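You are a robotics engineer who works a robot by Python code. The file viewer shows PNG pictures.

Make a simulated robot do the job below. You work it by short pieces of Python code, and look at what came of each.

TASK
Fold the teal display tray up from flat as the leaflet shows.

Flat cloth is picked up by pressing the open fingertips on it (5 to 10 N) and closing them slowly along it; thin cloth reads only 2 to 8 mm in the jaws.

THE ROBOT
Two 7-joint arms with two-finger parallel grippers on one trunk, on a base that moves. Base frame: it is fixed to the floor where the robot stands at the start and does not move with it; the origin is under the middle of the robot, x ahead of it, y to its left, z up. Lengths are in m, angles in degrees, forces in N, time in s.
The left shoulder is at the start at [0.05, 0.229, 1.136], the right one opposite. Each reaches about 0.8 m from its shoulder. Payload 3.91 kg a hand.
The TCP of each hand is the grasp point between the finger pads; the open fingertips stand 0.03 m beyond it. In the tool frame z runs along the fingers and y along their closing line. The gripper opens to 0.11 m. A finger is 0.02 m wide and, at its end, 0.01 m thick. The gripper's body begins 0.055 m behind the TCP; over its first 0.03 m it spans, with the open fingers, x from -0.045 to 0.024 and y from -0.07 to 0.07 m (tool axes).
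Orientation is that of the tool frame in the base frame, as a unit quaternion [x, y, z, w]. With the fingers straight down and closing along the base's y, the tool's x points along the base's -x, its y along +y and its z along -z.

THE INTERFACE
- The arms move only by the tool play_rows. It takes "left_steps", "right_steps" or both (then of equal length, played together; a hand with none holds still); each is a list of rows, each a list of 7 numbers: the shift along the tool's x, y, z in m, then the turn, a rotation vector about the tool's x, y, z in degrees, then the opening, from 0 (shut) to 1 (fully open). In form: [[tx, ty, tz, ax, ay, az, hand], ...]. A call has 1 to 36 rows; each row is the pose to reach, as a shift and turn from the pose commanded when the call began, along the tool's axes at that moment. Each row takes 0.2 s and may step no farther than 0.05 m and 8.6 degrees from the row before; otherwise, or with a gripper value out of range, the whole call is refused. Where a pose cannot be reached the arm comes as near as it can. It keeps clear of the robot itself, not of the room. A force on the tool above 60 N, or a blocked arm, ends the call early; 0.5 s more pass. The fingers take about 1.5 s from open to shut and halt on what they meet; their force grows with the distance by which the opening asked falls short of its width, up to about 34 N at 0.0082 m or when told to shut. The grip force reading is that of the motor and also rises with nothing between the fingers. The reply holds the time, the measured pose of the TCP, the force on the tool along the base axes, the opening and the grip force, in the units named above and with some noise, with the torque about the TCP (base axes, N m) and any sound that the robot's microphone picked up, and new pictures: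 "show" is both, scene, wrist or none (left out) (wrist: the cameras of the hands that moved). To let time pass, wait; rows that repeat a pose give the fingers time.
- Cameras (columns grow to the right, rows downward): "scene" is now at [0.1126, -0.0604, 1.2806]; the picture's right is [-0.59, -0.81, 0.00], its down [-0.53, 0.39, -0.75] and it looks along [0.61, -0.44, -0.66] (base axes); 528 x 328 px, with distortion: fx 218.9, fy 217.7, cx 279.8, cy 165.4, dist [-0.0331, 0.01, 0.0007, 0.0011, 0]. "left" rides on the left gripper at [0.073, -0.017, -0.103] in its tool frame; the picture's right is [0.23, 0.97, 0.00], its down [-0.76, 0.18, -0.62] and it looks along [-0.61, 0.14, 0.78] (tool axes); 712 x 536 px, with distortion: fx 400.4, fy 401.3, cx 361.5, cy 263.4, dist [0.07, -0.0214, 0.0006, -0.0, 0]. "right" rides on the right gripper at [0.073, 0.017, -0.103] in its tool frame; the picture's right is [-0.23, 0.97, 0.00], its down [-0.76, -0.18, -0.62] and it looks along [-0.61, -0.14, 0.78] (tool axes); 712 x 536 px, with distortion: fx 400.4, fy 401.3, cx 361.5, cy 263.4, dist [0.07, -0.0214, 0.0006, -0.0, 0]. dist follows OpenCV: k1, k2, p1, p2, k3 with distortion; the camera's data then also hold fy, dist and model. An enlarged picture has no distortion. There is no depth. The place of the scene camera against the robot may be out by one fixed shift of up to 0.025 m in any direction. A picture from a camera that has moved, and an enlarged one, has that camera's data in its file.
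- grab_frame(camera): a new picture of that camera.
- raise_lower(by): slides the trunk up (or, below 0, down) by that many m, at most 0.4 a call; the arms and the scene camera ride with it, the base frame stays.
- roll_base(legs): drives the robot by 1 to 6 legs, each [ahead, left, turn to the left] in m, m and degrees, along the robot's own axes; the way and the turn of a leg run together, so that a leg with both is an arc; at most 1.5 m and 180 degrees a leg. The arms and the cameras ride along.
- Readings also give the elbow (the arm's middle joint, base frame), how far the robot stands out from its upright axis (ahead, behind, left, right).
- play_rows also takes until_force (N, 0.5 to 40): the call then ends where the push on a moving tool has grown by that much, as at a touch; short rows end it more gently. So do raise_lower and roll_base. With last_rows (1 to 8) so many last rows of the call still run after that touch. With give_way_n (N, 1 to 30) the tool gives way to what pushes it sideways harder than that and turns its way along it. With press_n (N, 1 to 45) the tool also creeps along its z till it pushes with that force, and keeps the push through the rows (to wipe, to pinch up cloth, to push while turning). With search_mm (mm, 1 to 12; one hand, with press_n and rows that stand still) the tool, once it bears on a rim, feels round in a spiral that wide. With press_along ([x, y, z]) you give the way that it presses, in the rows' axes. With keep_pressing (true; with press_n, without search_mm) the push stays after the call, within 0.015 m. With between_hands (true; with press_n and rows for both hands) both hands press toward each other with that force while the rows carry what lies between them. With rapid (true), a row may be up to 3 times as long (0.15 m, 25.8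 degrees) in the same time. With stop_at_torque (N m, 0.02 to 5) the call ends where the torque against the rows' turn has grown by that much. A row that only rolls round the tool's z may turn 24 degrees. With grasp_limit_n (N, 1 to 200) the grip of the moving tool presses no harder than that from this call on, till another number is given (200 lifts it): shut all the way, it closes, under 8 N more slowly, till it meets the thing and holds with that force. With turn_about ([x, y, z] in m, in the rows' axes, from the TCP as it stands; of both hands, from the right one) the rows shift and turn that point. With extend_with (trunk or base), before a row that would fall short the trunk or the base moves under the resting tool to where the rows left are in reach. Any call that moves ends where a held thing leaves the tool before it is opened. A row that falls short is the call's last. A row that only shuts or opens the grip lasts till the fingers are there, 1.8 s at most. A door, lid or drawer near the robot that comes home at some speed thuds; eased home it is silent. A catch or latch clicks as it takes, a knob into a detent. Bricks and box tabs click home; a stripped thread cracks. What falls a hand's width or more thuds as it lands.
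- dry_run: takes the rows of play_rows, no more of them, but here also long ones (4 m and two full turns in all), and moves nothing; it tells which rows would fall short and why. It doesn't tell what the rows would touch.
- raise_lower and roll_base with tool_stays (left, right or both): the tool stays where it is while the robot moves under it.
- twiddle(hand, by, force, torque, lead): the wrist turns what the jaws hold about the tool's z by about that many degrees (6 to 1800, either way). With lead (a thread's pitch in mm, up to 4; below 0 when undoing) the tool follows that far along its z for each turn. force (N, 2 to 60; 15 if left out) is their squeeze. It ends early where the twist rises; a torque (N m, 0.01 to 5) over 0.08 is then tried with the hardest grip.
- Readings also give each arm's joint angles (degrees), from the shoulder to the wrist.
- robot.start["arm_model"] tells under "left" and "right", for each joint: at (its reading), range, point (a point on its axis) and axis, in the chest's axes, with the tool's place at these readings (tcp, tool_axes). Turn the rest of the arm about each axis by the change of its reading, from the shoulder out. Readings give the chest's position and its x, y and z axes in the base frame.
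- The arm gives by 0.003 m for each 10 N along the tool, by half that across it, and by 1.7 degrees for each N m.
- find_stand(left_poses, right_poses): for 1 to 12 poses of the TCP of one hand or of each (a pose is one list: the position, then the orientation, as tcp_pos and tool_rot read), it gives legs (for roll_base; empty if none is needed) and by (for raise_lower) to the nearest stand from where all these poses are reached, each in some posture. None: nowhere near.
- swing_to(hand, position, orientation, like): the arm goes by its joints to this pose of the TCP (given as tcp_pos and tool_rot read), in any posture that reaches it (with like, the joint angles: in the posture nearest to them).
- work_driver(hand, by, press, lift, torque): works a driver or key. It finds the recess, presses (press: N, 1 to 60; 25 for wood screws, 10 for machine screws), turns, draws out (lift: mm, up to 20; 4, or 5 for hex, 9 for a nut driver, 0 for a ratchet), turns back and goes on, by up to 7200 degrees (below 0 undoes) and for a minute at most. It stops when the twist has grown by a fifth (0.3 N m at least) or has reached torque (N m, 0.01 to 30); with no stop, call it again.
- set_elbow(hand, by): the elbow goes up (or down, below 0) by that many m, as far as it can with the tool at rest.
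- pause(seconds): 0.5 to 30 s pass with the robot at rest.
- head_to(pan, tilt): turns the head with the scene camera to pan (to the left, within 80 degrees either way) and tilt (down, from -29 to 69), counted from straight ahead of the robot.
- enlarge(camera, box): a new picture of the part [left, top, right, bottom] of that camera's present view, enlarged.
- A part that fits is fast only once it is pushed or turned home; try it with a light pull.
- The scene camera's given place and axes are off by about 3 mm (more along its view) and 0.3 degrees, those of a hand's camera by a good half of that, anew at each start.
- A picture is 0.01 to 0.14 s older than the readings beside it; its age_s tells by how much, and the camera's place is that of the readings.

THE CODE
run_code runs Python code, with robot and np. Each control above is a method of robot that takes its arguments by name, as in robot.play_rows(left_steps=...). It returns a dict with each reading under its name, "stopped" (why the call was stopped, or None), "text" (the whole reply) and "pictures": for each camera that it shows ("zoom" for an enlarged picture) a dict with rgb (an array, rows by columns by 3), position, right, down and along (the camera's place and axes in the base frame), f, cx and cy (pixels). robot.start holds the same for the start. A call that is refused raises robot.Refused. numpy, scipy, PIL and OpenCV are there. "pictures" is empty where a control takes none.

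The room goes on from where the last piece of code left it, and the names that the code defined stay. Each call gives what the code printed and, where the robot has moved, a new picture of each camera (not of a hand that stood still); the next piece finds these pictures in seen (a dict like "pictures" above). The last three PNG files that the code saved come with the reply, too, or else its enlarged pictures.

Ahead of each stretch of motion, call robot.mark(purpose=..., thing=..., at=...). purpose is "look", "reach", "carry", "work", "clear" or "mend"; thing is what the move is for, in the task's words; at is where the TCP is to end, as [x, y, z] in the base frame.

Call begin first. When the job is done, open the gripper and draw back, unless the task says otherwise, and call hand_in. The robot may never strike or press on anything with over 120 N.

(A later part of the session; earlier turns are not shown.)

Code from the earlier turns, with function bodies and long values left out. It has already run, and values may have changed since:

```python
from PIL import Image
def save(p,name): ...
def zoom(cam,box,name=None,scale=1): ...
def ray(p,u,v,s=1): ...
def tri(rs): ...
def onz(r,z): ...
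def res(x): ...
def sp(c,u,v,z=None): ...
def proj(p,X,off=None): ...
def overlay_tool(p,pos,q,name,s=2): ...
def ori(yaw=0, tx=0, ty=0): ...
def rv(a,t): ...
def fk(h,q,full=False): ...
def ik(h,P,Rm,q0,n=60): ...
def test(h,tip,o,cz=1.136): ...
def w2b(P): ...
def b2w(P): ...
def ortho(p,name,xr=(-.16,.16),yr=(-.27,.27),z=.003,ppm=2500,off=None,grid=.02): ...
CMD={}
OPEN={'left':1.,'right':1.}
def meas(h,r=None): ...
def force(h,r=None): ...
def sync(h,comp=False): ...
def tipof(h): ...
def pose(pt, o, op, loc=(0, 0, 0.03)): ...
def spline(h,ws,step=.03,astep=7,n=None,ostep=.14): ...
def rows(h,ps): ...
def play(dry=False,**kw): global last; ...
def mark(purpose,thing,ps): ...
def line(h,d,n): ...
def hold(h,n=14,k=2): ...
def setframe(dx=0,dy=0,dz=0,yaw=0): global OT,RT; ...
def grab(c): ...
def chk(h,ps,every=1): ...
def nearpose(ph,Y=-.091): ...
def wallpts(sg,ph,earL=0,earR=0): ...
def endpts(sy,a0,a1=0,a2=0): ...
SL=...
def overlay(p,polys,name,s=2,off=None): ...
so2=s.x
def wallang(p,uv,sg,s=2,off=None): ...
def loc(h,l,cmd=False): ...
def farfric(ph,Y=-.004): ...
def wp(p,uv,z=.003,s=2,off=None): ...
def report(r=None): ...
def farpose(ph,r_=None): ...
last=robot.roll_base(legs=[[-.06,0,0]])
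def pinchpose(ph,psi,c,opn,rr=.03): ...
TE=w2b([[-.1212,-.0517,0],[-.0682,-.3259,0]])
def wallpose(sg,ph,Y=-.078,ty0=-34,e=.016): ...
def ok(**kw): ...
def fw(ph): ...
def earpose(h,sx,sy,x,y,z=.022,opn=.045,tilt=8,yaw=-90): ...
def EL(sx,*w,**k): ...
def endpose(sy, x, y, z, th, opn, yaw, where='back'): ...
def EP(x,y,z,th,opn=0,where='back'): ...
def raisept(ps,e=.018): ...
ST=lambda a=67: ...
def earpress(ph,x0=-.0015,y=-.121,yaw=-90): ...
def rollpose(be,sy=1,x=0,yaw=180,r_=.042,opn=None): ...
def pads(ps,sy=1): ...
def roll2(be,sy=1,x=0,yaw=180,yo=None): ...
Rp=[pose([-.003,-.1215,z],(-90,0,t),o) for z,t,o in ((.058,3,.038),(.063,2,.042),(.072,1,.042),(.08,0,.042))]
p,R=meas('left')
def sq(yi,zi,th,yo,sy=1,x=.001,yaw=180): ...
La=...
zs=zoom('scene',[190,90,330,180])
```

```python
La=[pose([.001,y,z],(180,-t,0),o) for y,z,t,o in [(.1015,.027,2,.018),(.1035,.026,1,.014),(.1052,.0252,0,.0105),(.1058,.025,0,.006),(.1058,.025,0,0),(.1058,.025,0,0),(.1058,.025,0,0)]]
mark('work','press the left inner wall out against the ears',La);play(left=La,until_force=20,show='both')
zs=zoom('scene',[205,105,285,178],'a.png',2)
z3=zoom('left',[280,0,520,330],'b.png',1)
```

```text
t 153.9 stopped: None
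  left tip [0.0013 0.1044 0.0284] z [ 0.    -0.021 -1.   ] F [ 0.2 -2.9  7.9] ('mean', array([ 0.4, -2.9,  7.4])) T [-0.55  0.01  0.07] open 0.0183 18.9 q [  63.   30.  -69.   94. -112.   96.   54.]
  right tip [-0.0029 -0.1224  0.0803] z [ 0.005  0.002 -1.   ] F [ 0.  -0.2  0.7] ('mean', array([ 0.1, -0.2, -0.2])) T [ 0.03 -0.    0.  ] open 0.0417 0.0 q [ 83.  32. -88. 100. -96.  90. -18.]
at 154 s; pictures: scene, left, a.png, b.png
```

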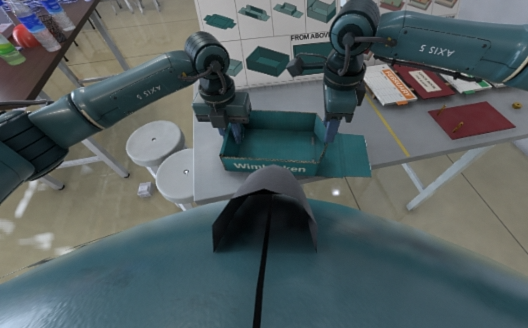

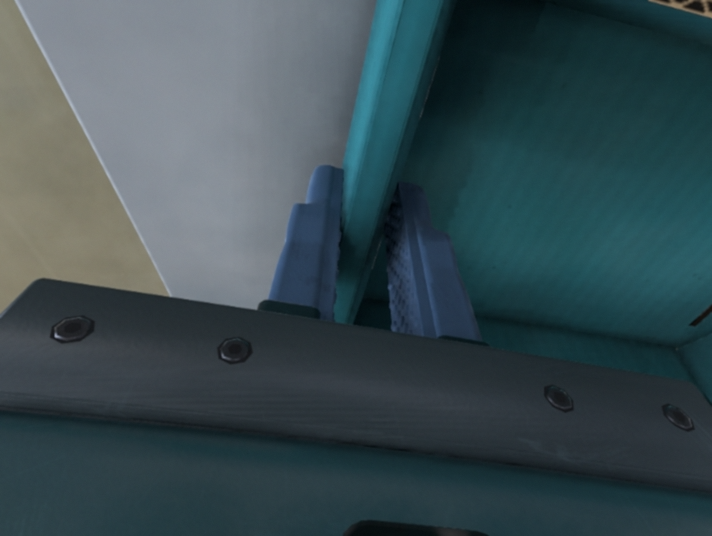

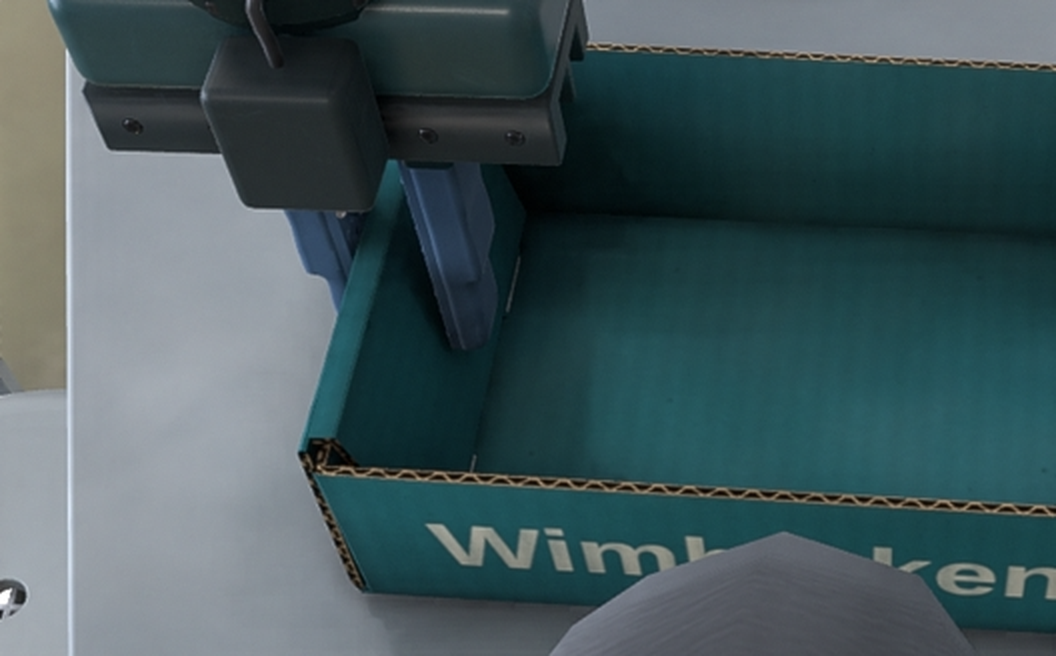

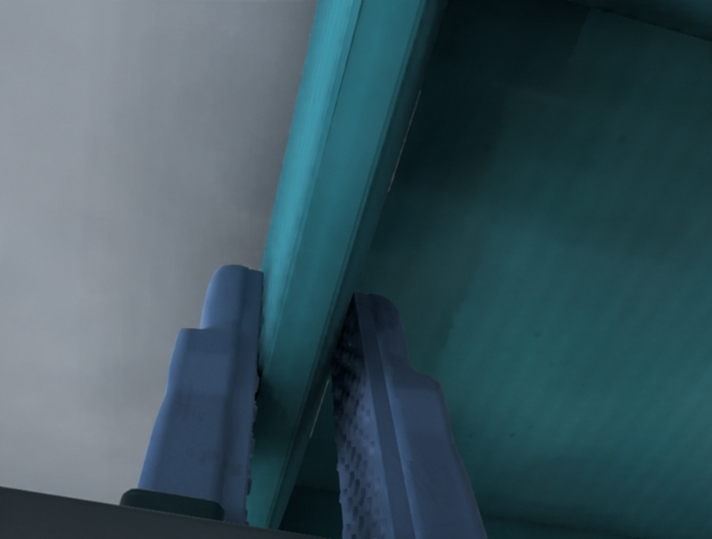

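```python
La=[pose([.001,y,z],(180,-t,0),0) for y,z,t in [(.1056,.027,2),(.1056,.0285,4),(.106,.0295,6),(.1065,.030,8),(.1065,.030,8),(.1065,.030,8),(.1065,.030,8)]]
play(left=La,show='both')
zs=zoom('scene',[205,105,285,178],'a.png',2)
```

```text
t 155.4 stopped: None
  left tip [-0.      0.1074  0.0292] z [-0.003 -0.135 -0.991] F [-0.5 -0.1 -0.6] ('mean', array([-0.3,  0.3, -0.5])) T [ 0.04 -0.01 -0.04] open 0.0125 18.3 q [  61.   33.  -66.   95. -109.   92.   51.]
  right tip [-0.0025 -0.1221  0.0803] z [ 0.004  0.003 -1.   ] F [ 0.5 -1.   0.6] ('mean', array([ 0. , -0.3, -0. ])) T [ 0.01 -0.    0.01] open 0.0417 0.1 q [ 83.  32. -88. 100. -96.  90. -18.]
at 155 s; pictures: scene, left, a.png
```

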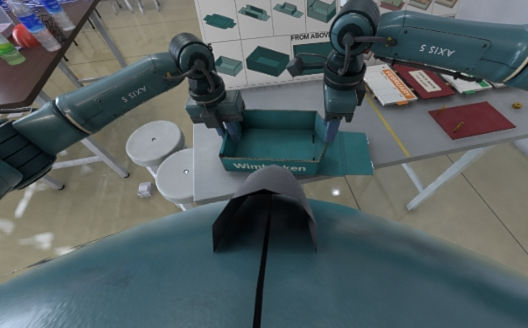

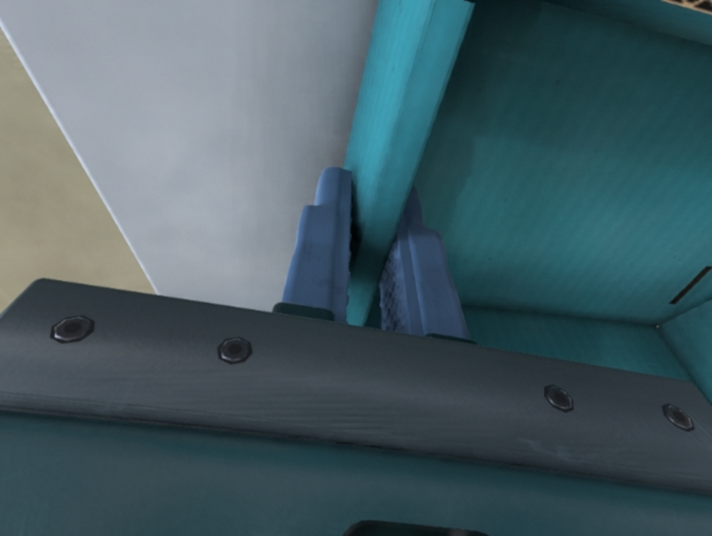

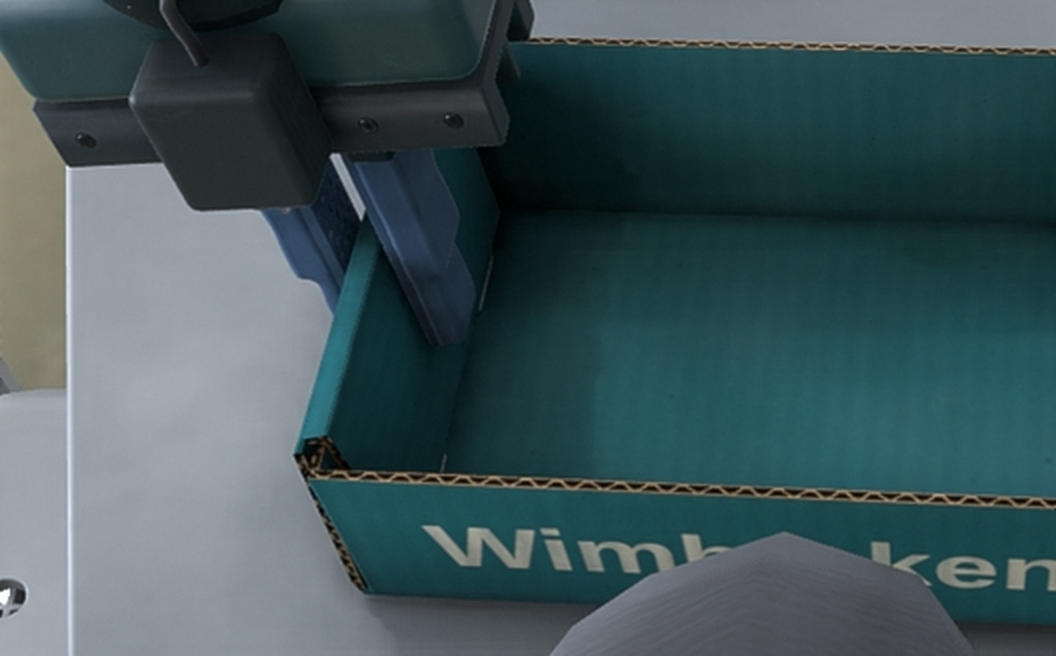

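```python
La=[pose([.001,y,z],(180,-t,0),0) for y,z,t in [(.1068,.030,7),(.107,.030,5.5),(.1072,.030,4),(.1074,.030,2.5),(.1075,.0298,1),(.1075,.0298,1),(.1075,.0298,1),(.1075,.0298,1)]]
play(left=La,show='both',grasp_limit_n=32)
zs=zoom('scene',[205,105,285,178],'a.png',2)
```

```text
t 157.1 stopped: None
  left tip [0.0006 0.1095 0.0292] z [-0.001 -0.017 -1.   ] F [ 0.6  1.  -0.7] ('mean', array([-0.1, -0.1, -0.2])) T [0.08 0.03 0.  ] open 0.0086 34.3 q [  63.   30.  -69.   94. -112.   97.   54.]
  right tip [-0.0026 -0.1222  0.0802] z [ 0.004  0.003 -1.   ] F [-0.1 -0.1 -1.2] ('mean', array([0.2, 0.5, 0.2])) T [ 0.03 -0.   -0.01] open 0.0417 0.1 q [ 83.  32. -88. 100. -96.  90. -18.]
at 157 s; pictures: scene, left, a.png
```

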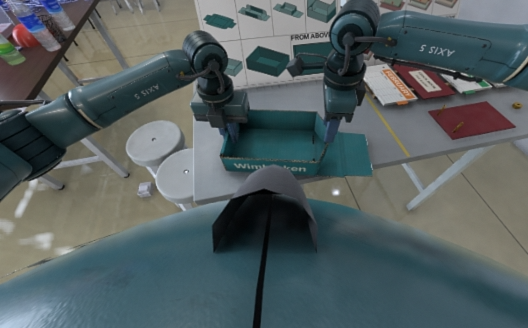

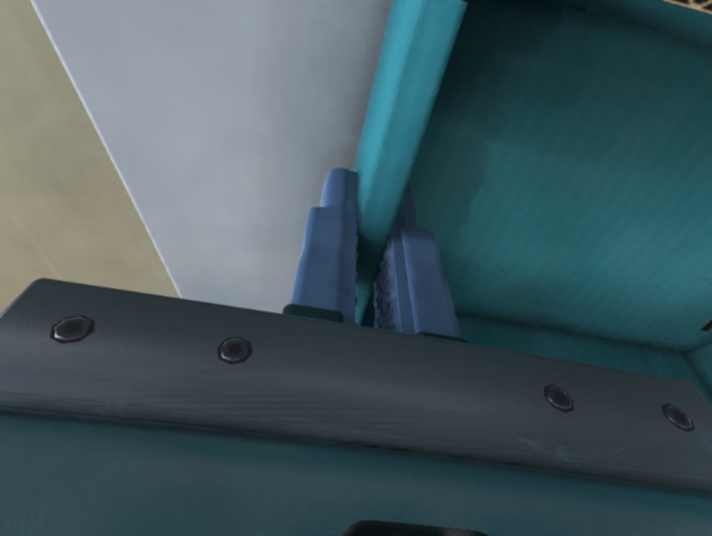

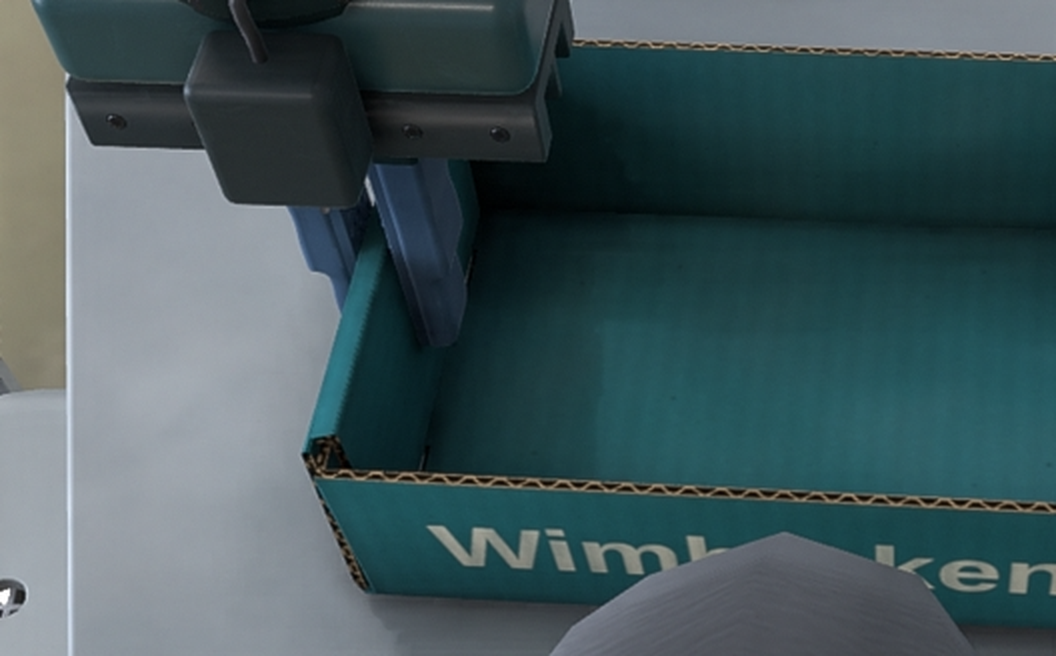

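```python
print(last['text'])
def zb(cam,box,name,s=2,g=1.8):
    p=zoom(cam,box);im=np.clip(p['rgb'].astype(float)*g,0,255).astype(np.uint8);Image.fromarray(im).resize((im.shape[1]*s,im.shape[0]*s),Image.LANCZOS).save(name);return p
zb('scene',[215,138,255,165],'a.png');zb('scene',[222,118,262,145],'b.png');
```

```text
time_s: 157.1
left_tcp_pos: [0.6495, -0.245, 0.8587]
left_tool_rot: [0.952, -0.307, -0.003, 0.008]
left_contact_force: [1.1, 0.5, -0.7]
left_mean force: [-0.19, -0.01, -0.2]
left_wrist_torque: [0.08, -0.02, 0.0]
left_opening: 0.0086
left_grasp_force: 34.3
left_joint angles: [63.1, 30.4, -69.2, 93.9, -111.9, 96.7, 53.9]
left_elbow: [0.6303, 0.0559, 1.0203]
right_tcp_pos: [0.5114, -0.4317, 0.9097]
right_tool_rot: [0.89, 0.456, 0.002, 0.001]
right_contact_force: [-0.1, 0.0, -1.2]
right_mean force: [0.49, 0.27, 0.16]
right_wrist_torque: [0.02, -0.02, -0.01]
right_opening: 0.0417
right_grasp_force: 0.1
right_joint angles: [82.9, 32.2, -87.5, 100.0, -96.2, 89.6, -18.4]
right_elbow: [0.2525, -0.5923, 1.1019]
left joints allow a turn about the tool's z of: [230.0, -130.0]
trunk travel left (down, up): [-0.357, 0.146]
robot x, y, heading: [0.1804, -0.1012, -31.5]
stands out: [0.576, 0.295, 0.439, 0.436]
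chest position: [0.1804, -0.1028, 1.1363]
chest axes: [[0.8504, -0.5261, 0.0], [0.5261, 0.8504, 0.0], [0.0, 0.0, 1.0]]
head pan, tilt: [0.1, 55.9]
at 157 s; pictures: a.png, b.png
```

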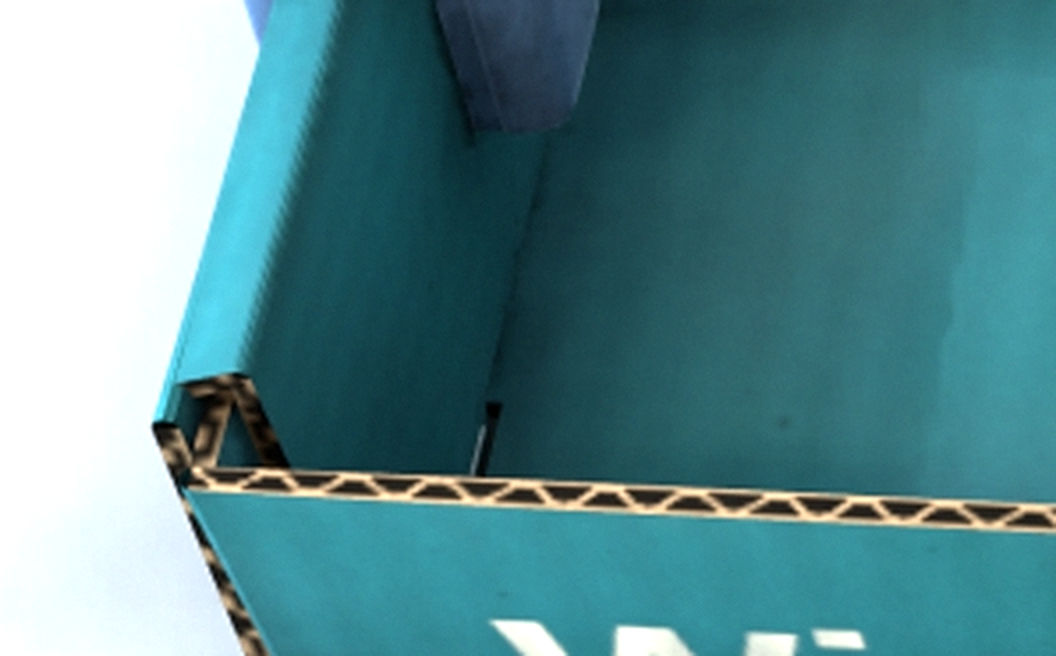

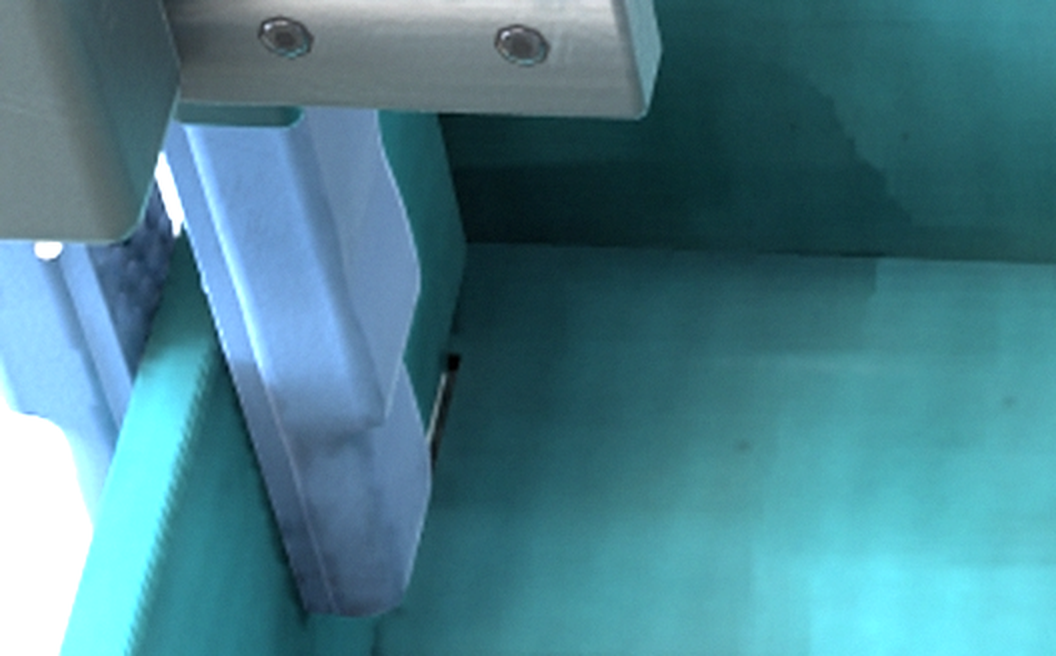

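```python
sync('left');t=tipof('left')
La=[pose([t[0],t[1],z],(180,0,0),0) for z in [.028,.026,.024,.022,.020,.018,.016,.014,.014,.014]]
mark('work','press the left inner wall down into its slots',La);play(left=La,show='both',grasp_limit_n=12)
zb('scene',[215,138,255,165],'a.png');zb('scene',[222,118,262,145],'b.png');
```

```text
t 159.3 stopped: None
  left tip [0.0015 0.1084 0.0229] z [ 0.006  0.002 -1.   ] F [-2.4  2.5 16. ] ('mean', array([-1.4,  2.3, 16.6])) T [ 0.05 -0.02  0.  ] open 0.0093 13.7 q [  63.   30.  -70.   93. -113.   96.   54.]
  right tip [-0.0031 -0.1224  0.08  ] z [ 0.005  0.002 -1.   ] F [ 0.5 -0.3  0. ] ('mean', array([-0.1, -0.3,  0. ])) T [-0.   -0.01  0.01] open 0.0417 0.0 q [ 83.  32. -88. 100. -96.  90. -18.]
at 159 s; pictures: scene, left, a.png, b.png
```

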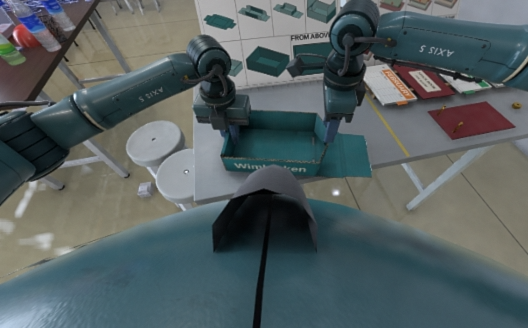

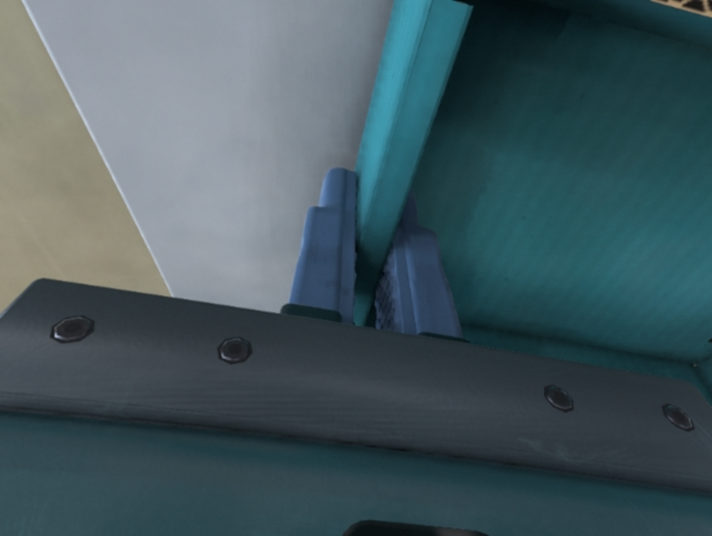

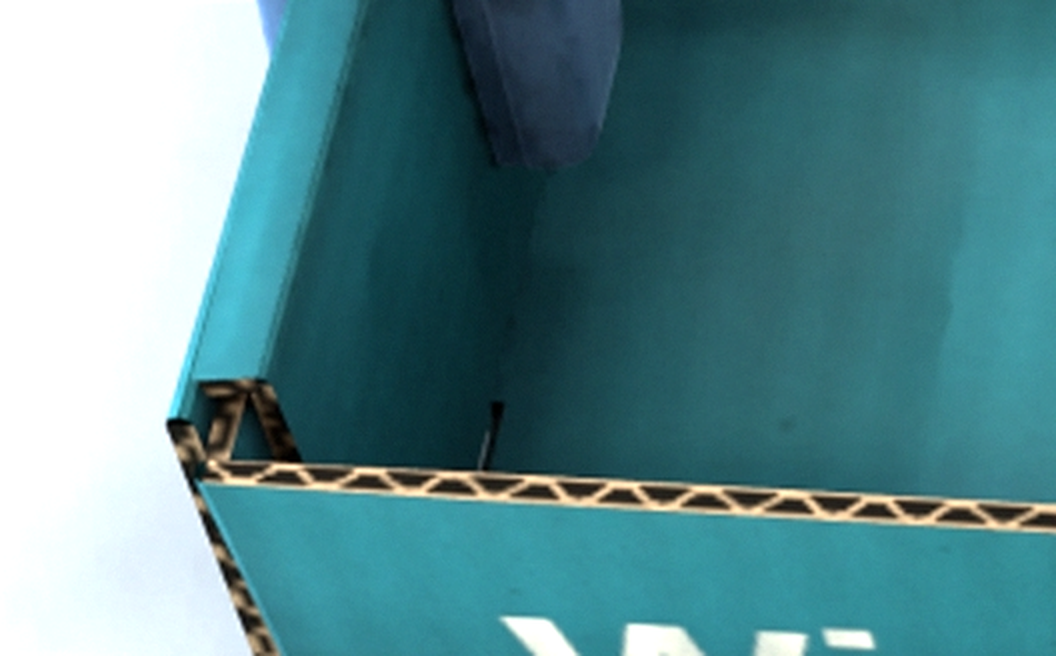

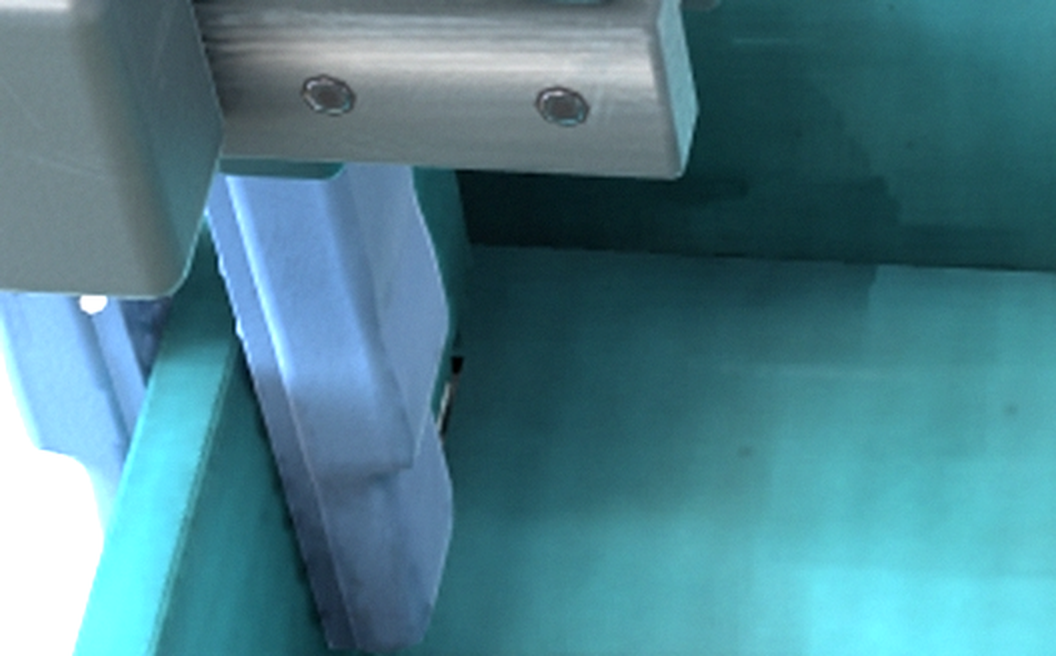

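```python
sync('right');LE=(-.01,0,.03)
Rp=spline('right',[pose([0,-.02,.10],(-90,42,0),.058,LE),pose([0,.075,.085],(-90,70,0),.068,LE),pose([0,.100,.077],(-90,73,0),.068,LE)])
chk('right',Rp,3)
if ok(right=Rp):
    mark('reach','top of the left end wall',Rp);play(right=Rp,show='both')
    zb('scene',[205,85,335,178],'a.png',g=1.3);overlay(last['pictures']['right'],SL+endpts(1,90,82,98),'b.png');print(loc('right',LE))
```

```text
[-0.003 -0.113  0.085] [ 89.  33. -95. 100. -91.  81. -19.] 0.0
[-0.001 -0.079  0.096] [ 85.  36. -90. 101. -88.  71. -22.] 0.0
[-0.    -0.033  0.104] [ 76.  37. -81. 101. -86.  60. -27.] 0.0
[-0.     0.02   0.106] [ 64.  35. -74.  99. -82.  47. -36.] 0.0
[0.    0.07  0.096] [ 53.  28. -68.  92. -75.  38. -52.] 0.0
every row is in reach
t 162.7 stopped: None
  left tip [0.0015 0.1085 0.0226] z [ 0.004  0.001 -1.   ] F [-0.2  2.4 14.6]  T [ 0.07 -0.07 -0.03] open 0.0092 13.1 q [  63.   30.  -70.   93. -113.   96.   54.]
  right tip [-0.0004  0.1039  0.086 ] z [-0.008  0.955 -0.296] F [ 0.9  0.6 -1.4]  T [-0.01 -0.02  0.  ] open 0.0676 0.1 q [ 47.  21. -63.  87. -74.  38. -59.]
  > heard: click, click
[-0.0005  0.101   0.0765]
at 163 s; pictures: scene, right, a.png, b.png
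```

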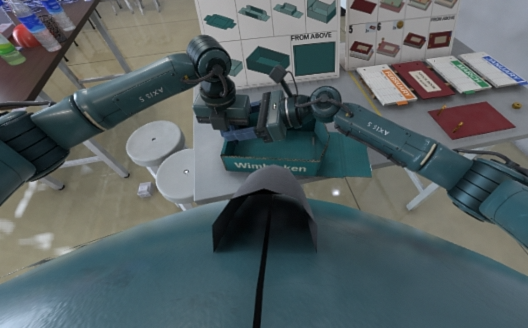

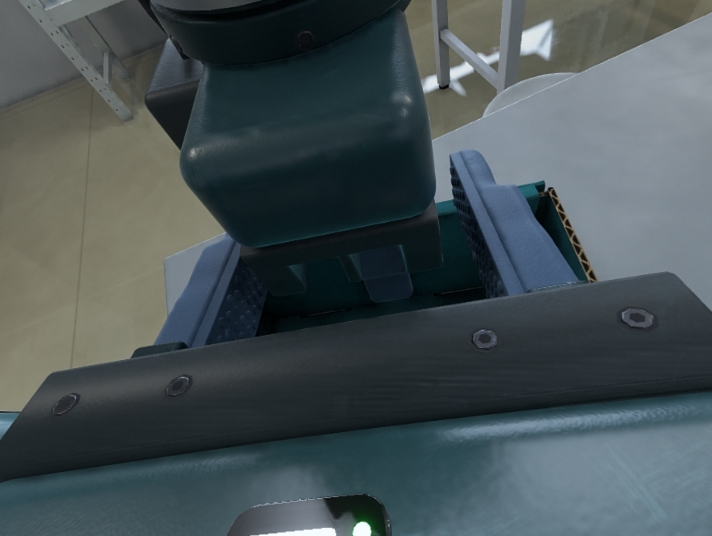

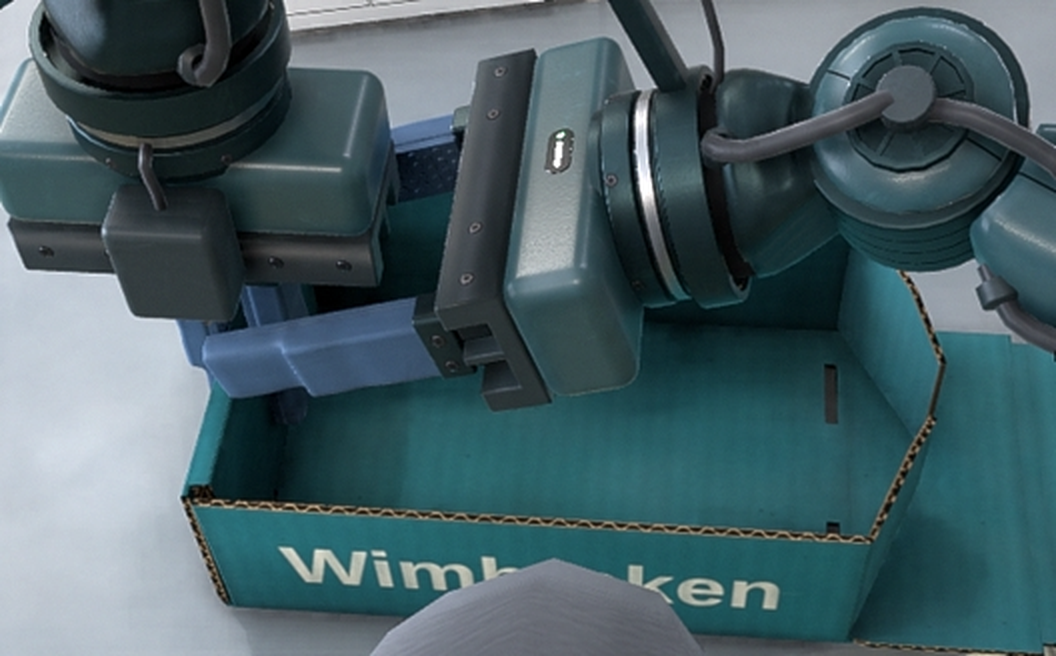

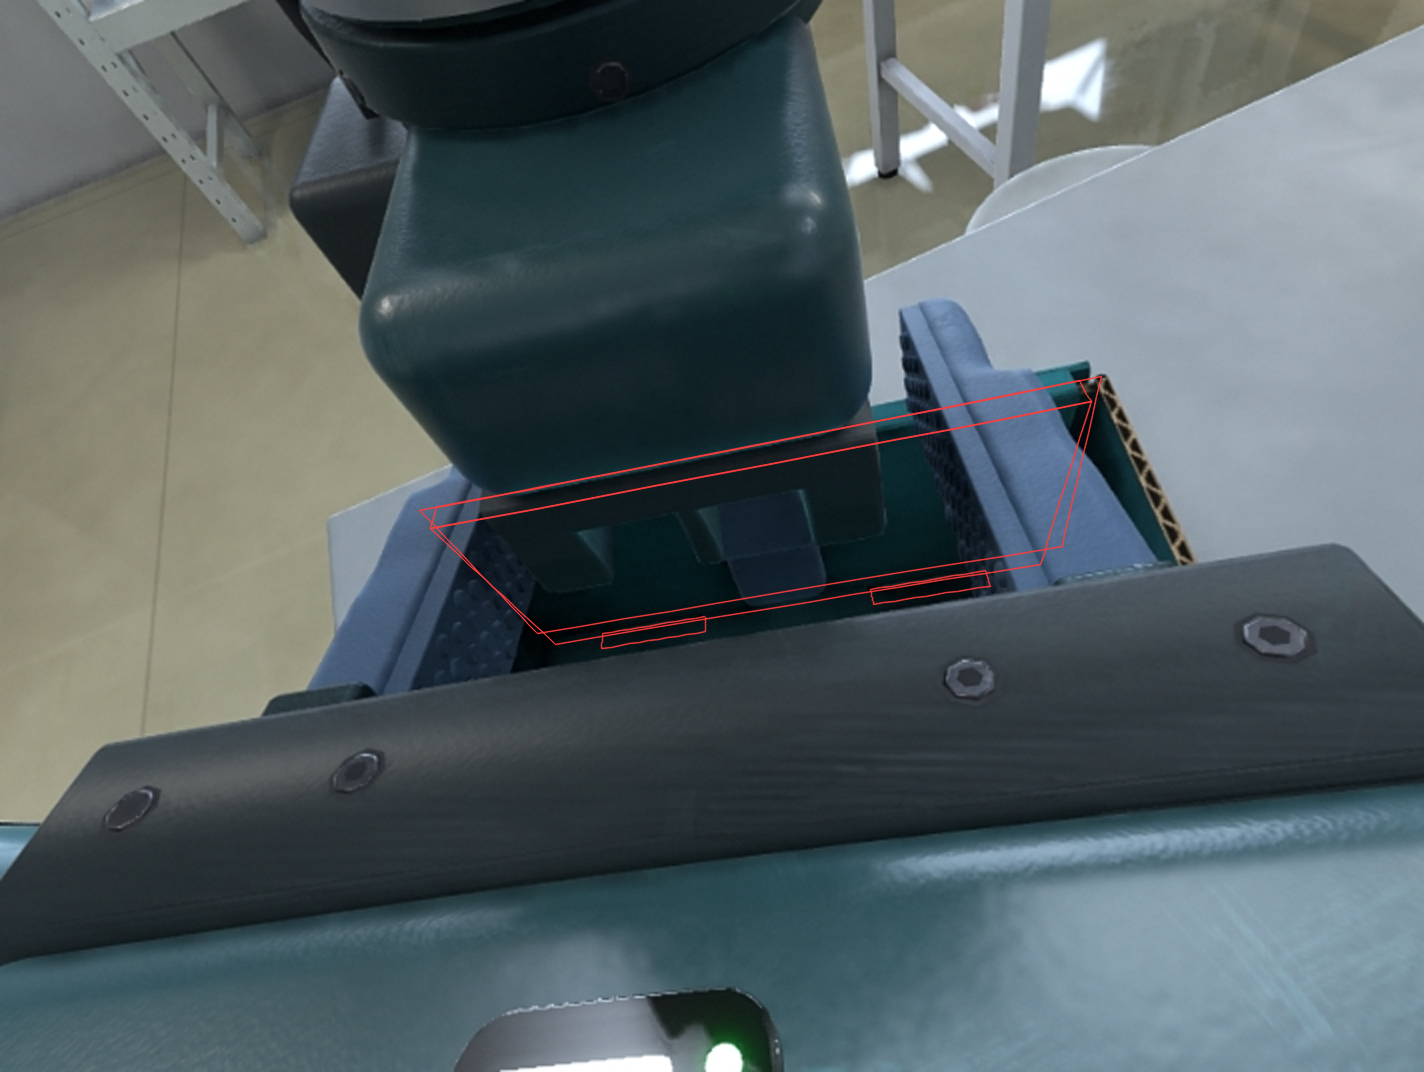

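```python
zb('right',[280,255,510,335],'a.png',1,2.5)
sync('right')
Rp=[pose([0,y,z],(-90,73,0),.068,LE) for y,z in [(.1055,.074),(.107,.070),(.107,.067),(.107,.064),(.107,.061),(.107,.059),(.107,.059),(.107,.059)]]
mark('work','press the top of the left end wall down',Rp);play(right=Rp,show='both');print(loc('right',LE))
zb('right',[280,255,510,335],'b.png',1,2.5);zb('scene',[212,120,272,170],'c.png',g=1.5);
```

```text
t 164.3 stopped: None
  left tip [0.0014 0.1082 0.0225] z [ 0.003  0.003 -1.   ] F [ 0.5  1.2 15.5] ('mean', array([ 0.7,  1.6, 14.3])) T [0.15 0.07 0.01] open 0.0091 12.4 q [  63.   30.  -70.   93. -113.   96.   54.]
  right tip [0.0021 0.1112 0.0764] z [ 0.007  0.963 -0.271] F [ 0.1  1.6 10.9] ('mean', array([ 0.3,  1.7, 11.1])) T [ 0.33  0.15 -0.01] open 0.0676 0.0 q [ 45.  20. -62.  84. -73.  38. -63.]
[0.0021 0.1085 0.0668]
at 164 s; pictures: scene, right, a.png, b.png, c.png
```

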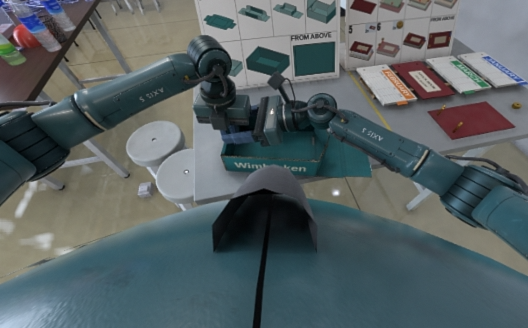

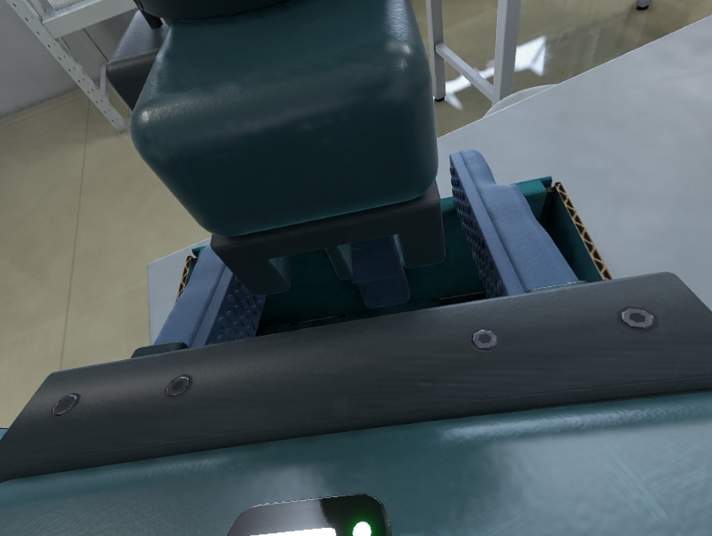

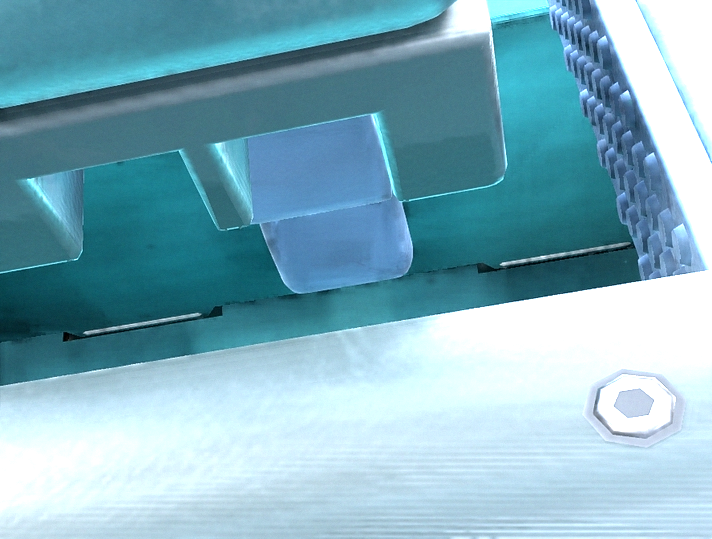

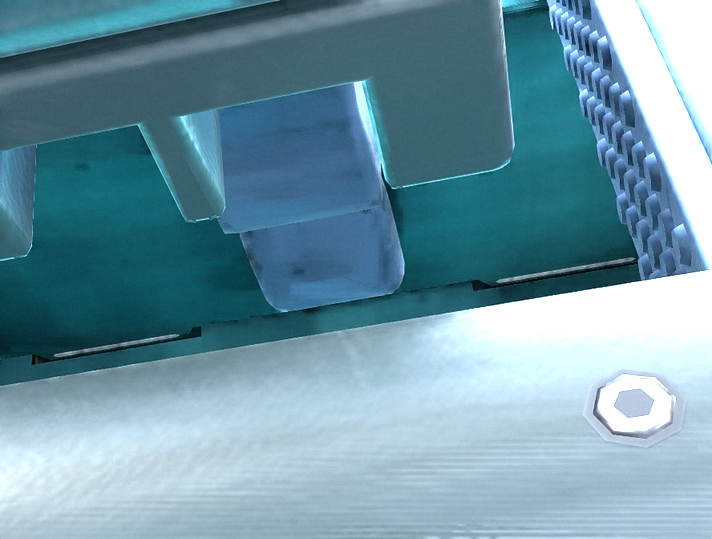

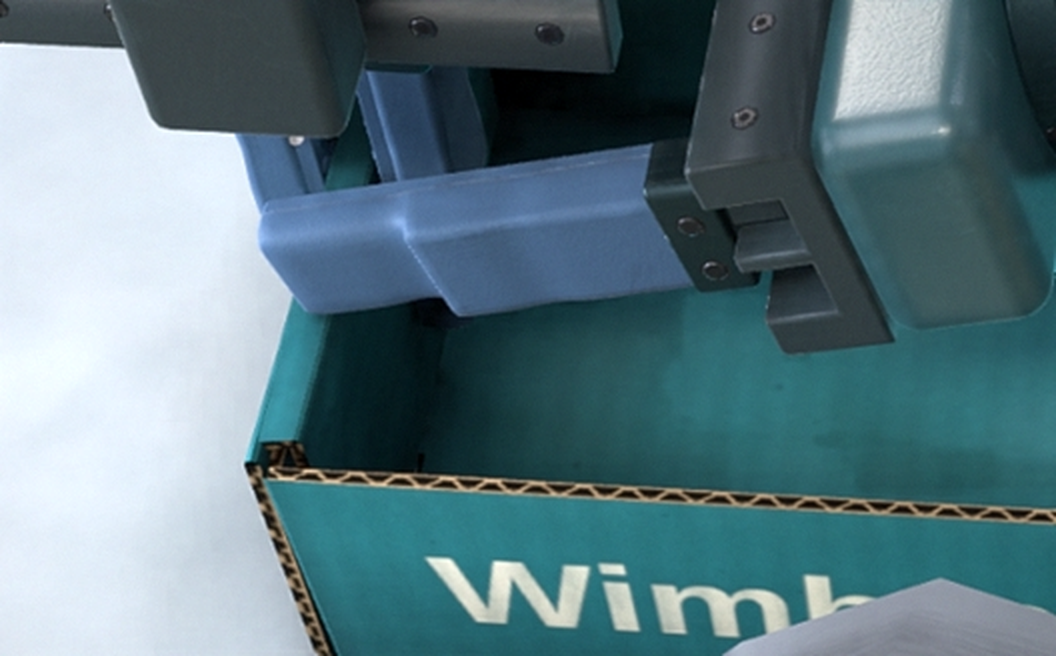

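```python
setframe(dy=.002);print(b2w(TE))
def ER(x,y,z,th,opn=0,where='back'): return endpose(-1,x,y,z,th,opn,-180,where)
Rp=spline('right',[pose([0,.095,.08],(-90,72,0),.068,LE),pose([0,0,.10],(-95,58,0),.06),pose([-.03,-.15,.10],(-150,45,0),.015),ER(-.058,.235,.05,48),ER(-.06,.252,.016,49)],step=.04)
n=len(Rp);print(n)
p,R=meas('left');t=tipof('left');tc=loc('left',(0,0,.03),1);print(t,tc)
k=7
Lp=[CMD['left']+(0,)]*k+[pose([tc[0],tc[1],.02],(180,0,0),0),pose([tc[0],tc[1],.023],(180,0,0),.013),pose([tc[0],tc[1],.023],(180,0,0),.02)]
Lp+=[pose([0,y,z],(180,0,0),o) for y,z,o in [(.104,.022,.03),(.099,.02,.042),(.093,.017,.054),(.088,.013,.064),(.085,.010,.07)]]
Lp+=Lp[-1:]*(n-len(Lp))
chk('right',Rp,3)
if ok(right=Rp,left=Lp):
    mark('reach','right end wall of the teal display tray',[ER(-.06,.229,-.012,50)]);play(right=Rp,left=Lp,show='both',grasp_limit_n=22)
    zs=zoom('scene',[190,90,410,220]);overlay(zs,SL+wallpts(1,86,90,69)+wallpts(-1,86,90,70)+endpts(-1,0),'a.png',off=so2)
    overlay(last['pictures']['right'],SL+wallpts(1,86,90,69)+wallpts(-1,86,90,70)+endpts(-1,0),'b.png')
```

```text
[[-0.0848 -0.074   0.    ]
 [-0.0079 -0.3425 -0.    ]]
22
[0.0014 0.1062 0.0225] [0.0006 0.1075 0.014 ]
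[0.    0.098 0.09 ] [ 49.  23. -65.  88. -74.  37. -57.] 0.0
[0.    0.018 0.1  ] [ 56.  36. -69.  98. -77.  43. -43.] 0.0
[-0.002 -0.04   0.101] [ 58.  45. -69. 103. -77.  48. -29.] 0.0
[-0.01  -0.086  0.101] [ 59.  52. -68. 107. -76.  51. -12.] 0.0
[-0.024 -0.129  0.101] [ 59.  58. -68. 110. -75.  55.   5.] 0.0
[-0.039 -0.178  0.093] [ 56.  66. -66. 111. -69.  57.  14.] 0.0
[-0.054 -0.224  0.061] [ 47.  73. -64. 109. -62.  55.  15.] 0.0
[-0.06  -0.258  0.009] [ 37.  73. -62. 102. -57.  53.   6.] 0.0
every row is in reach
t 169.3 stopped: None
  left tip [0.     0.0835 0.0092] z [-0.006  0.004 -1.   ] F [ 0.3  0.1 -0.2]  T [-0.    0.02 -0.03] open 0.0699 0.0 q [  62.   26.  -72.   92. -114.   96.   56.]
  right tip [-0.061  -0.2574  0.0087] z [ 0.001  0.757 -0.654] F [ 0.6 -0.5  0.4]  T [-0.01  0.02  0.02] open 0.0 11.8 q [ 44.  74. -71. 103. -54.  51.   4.]
at 169 s; pictures: scene, right, left, a.png, b.png
```

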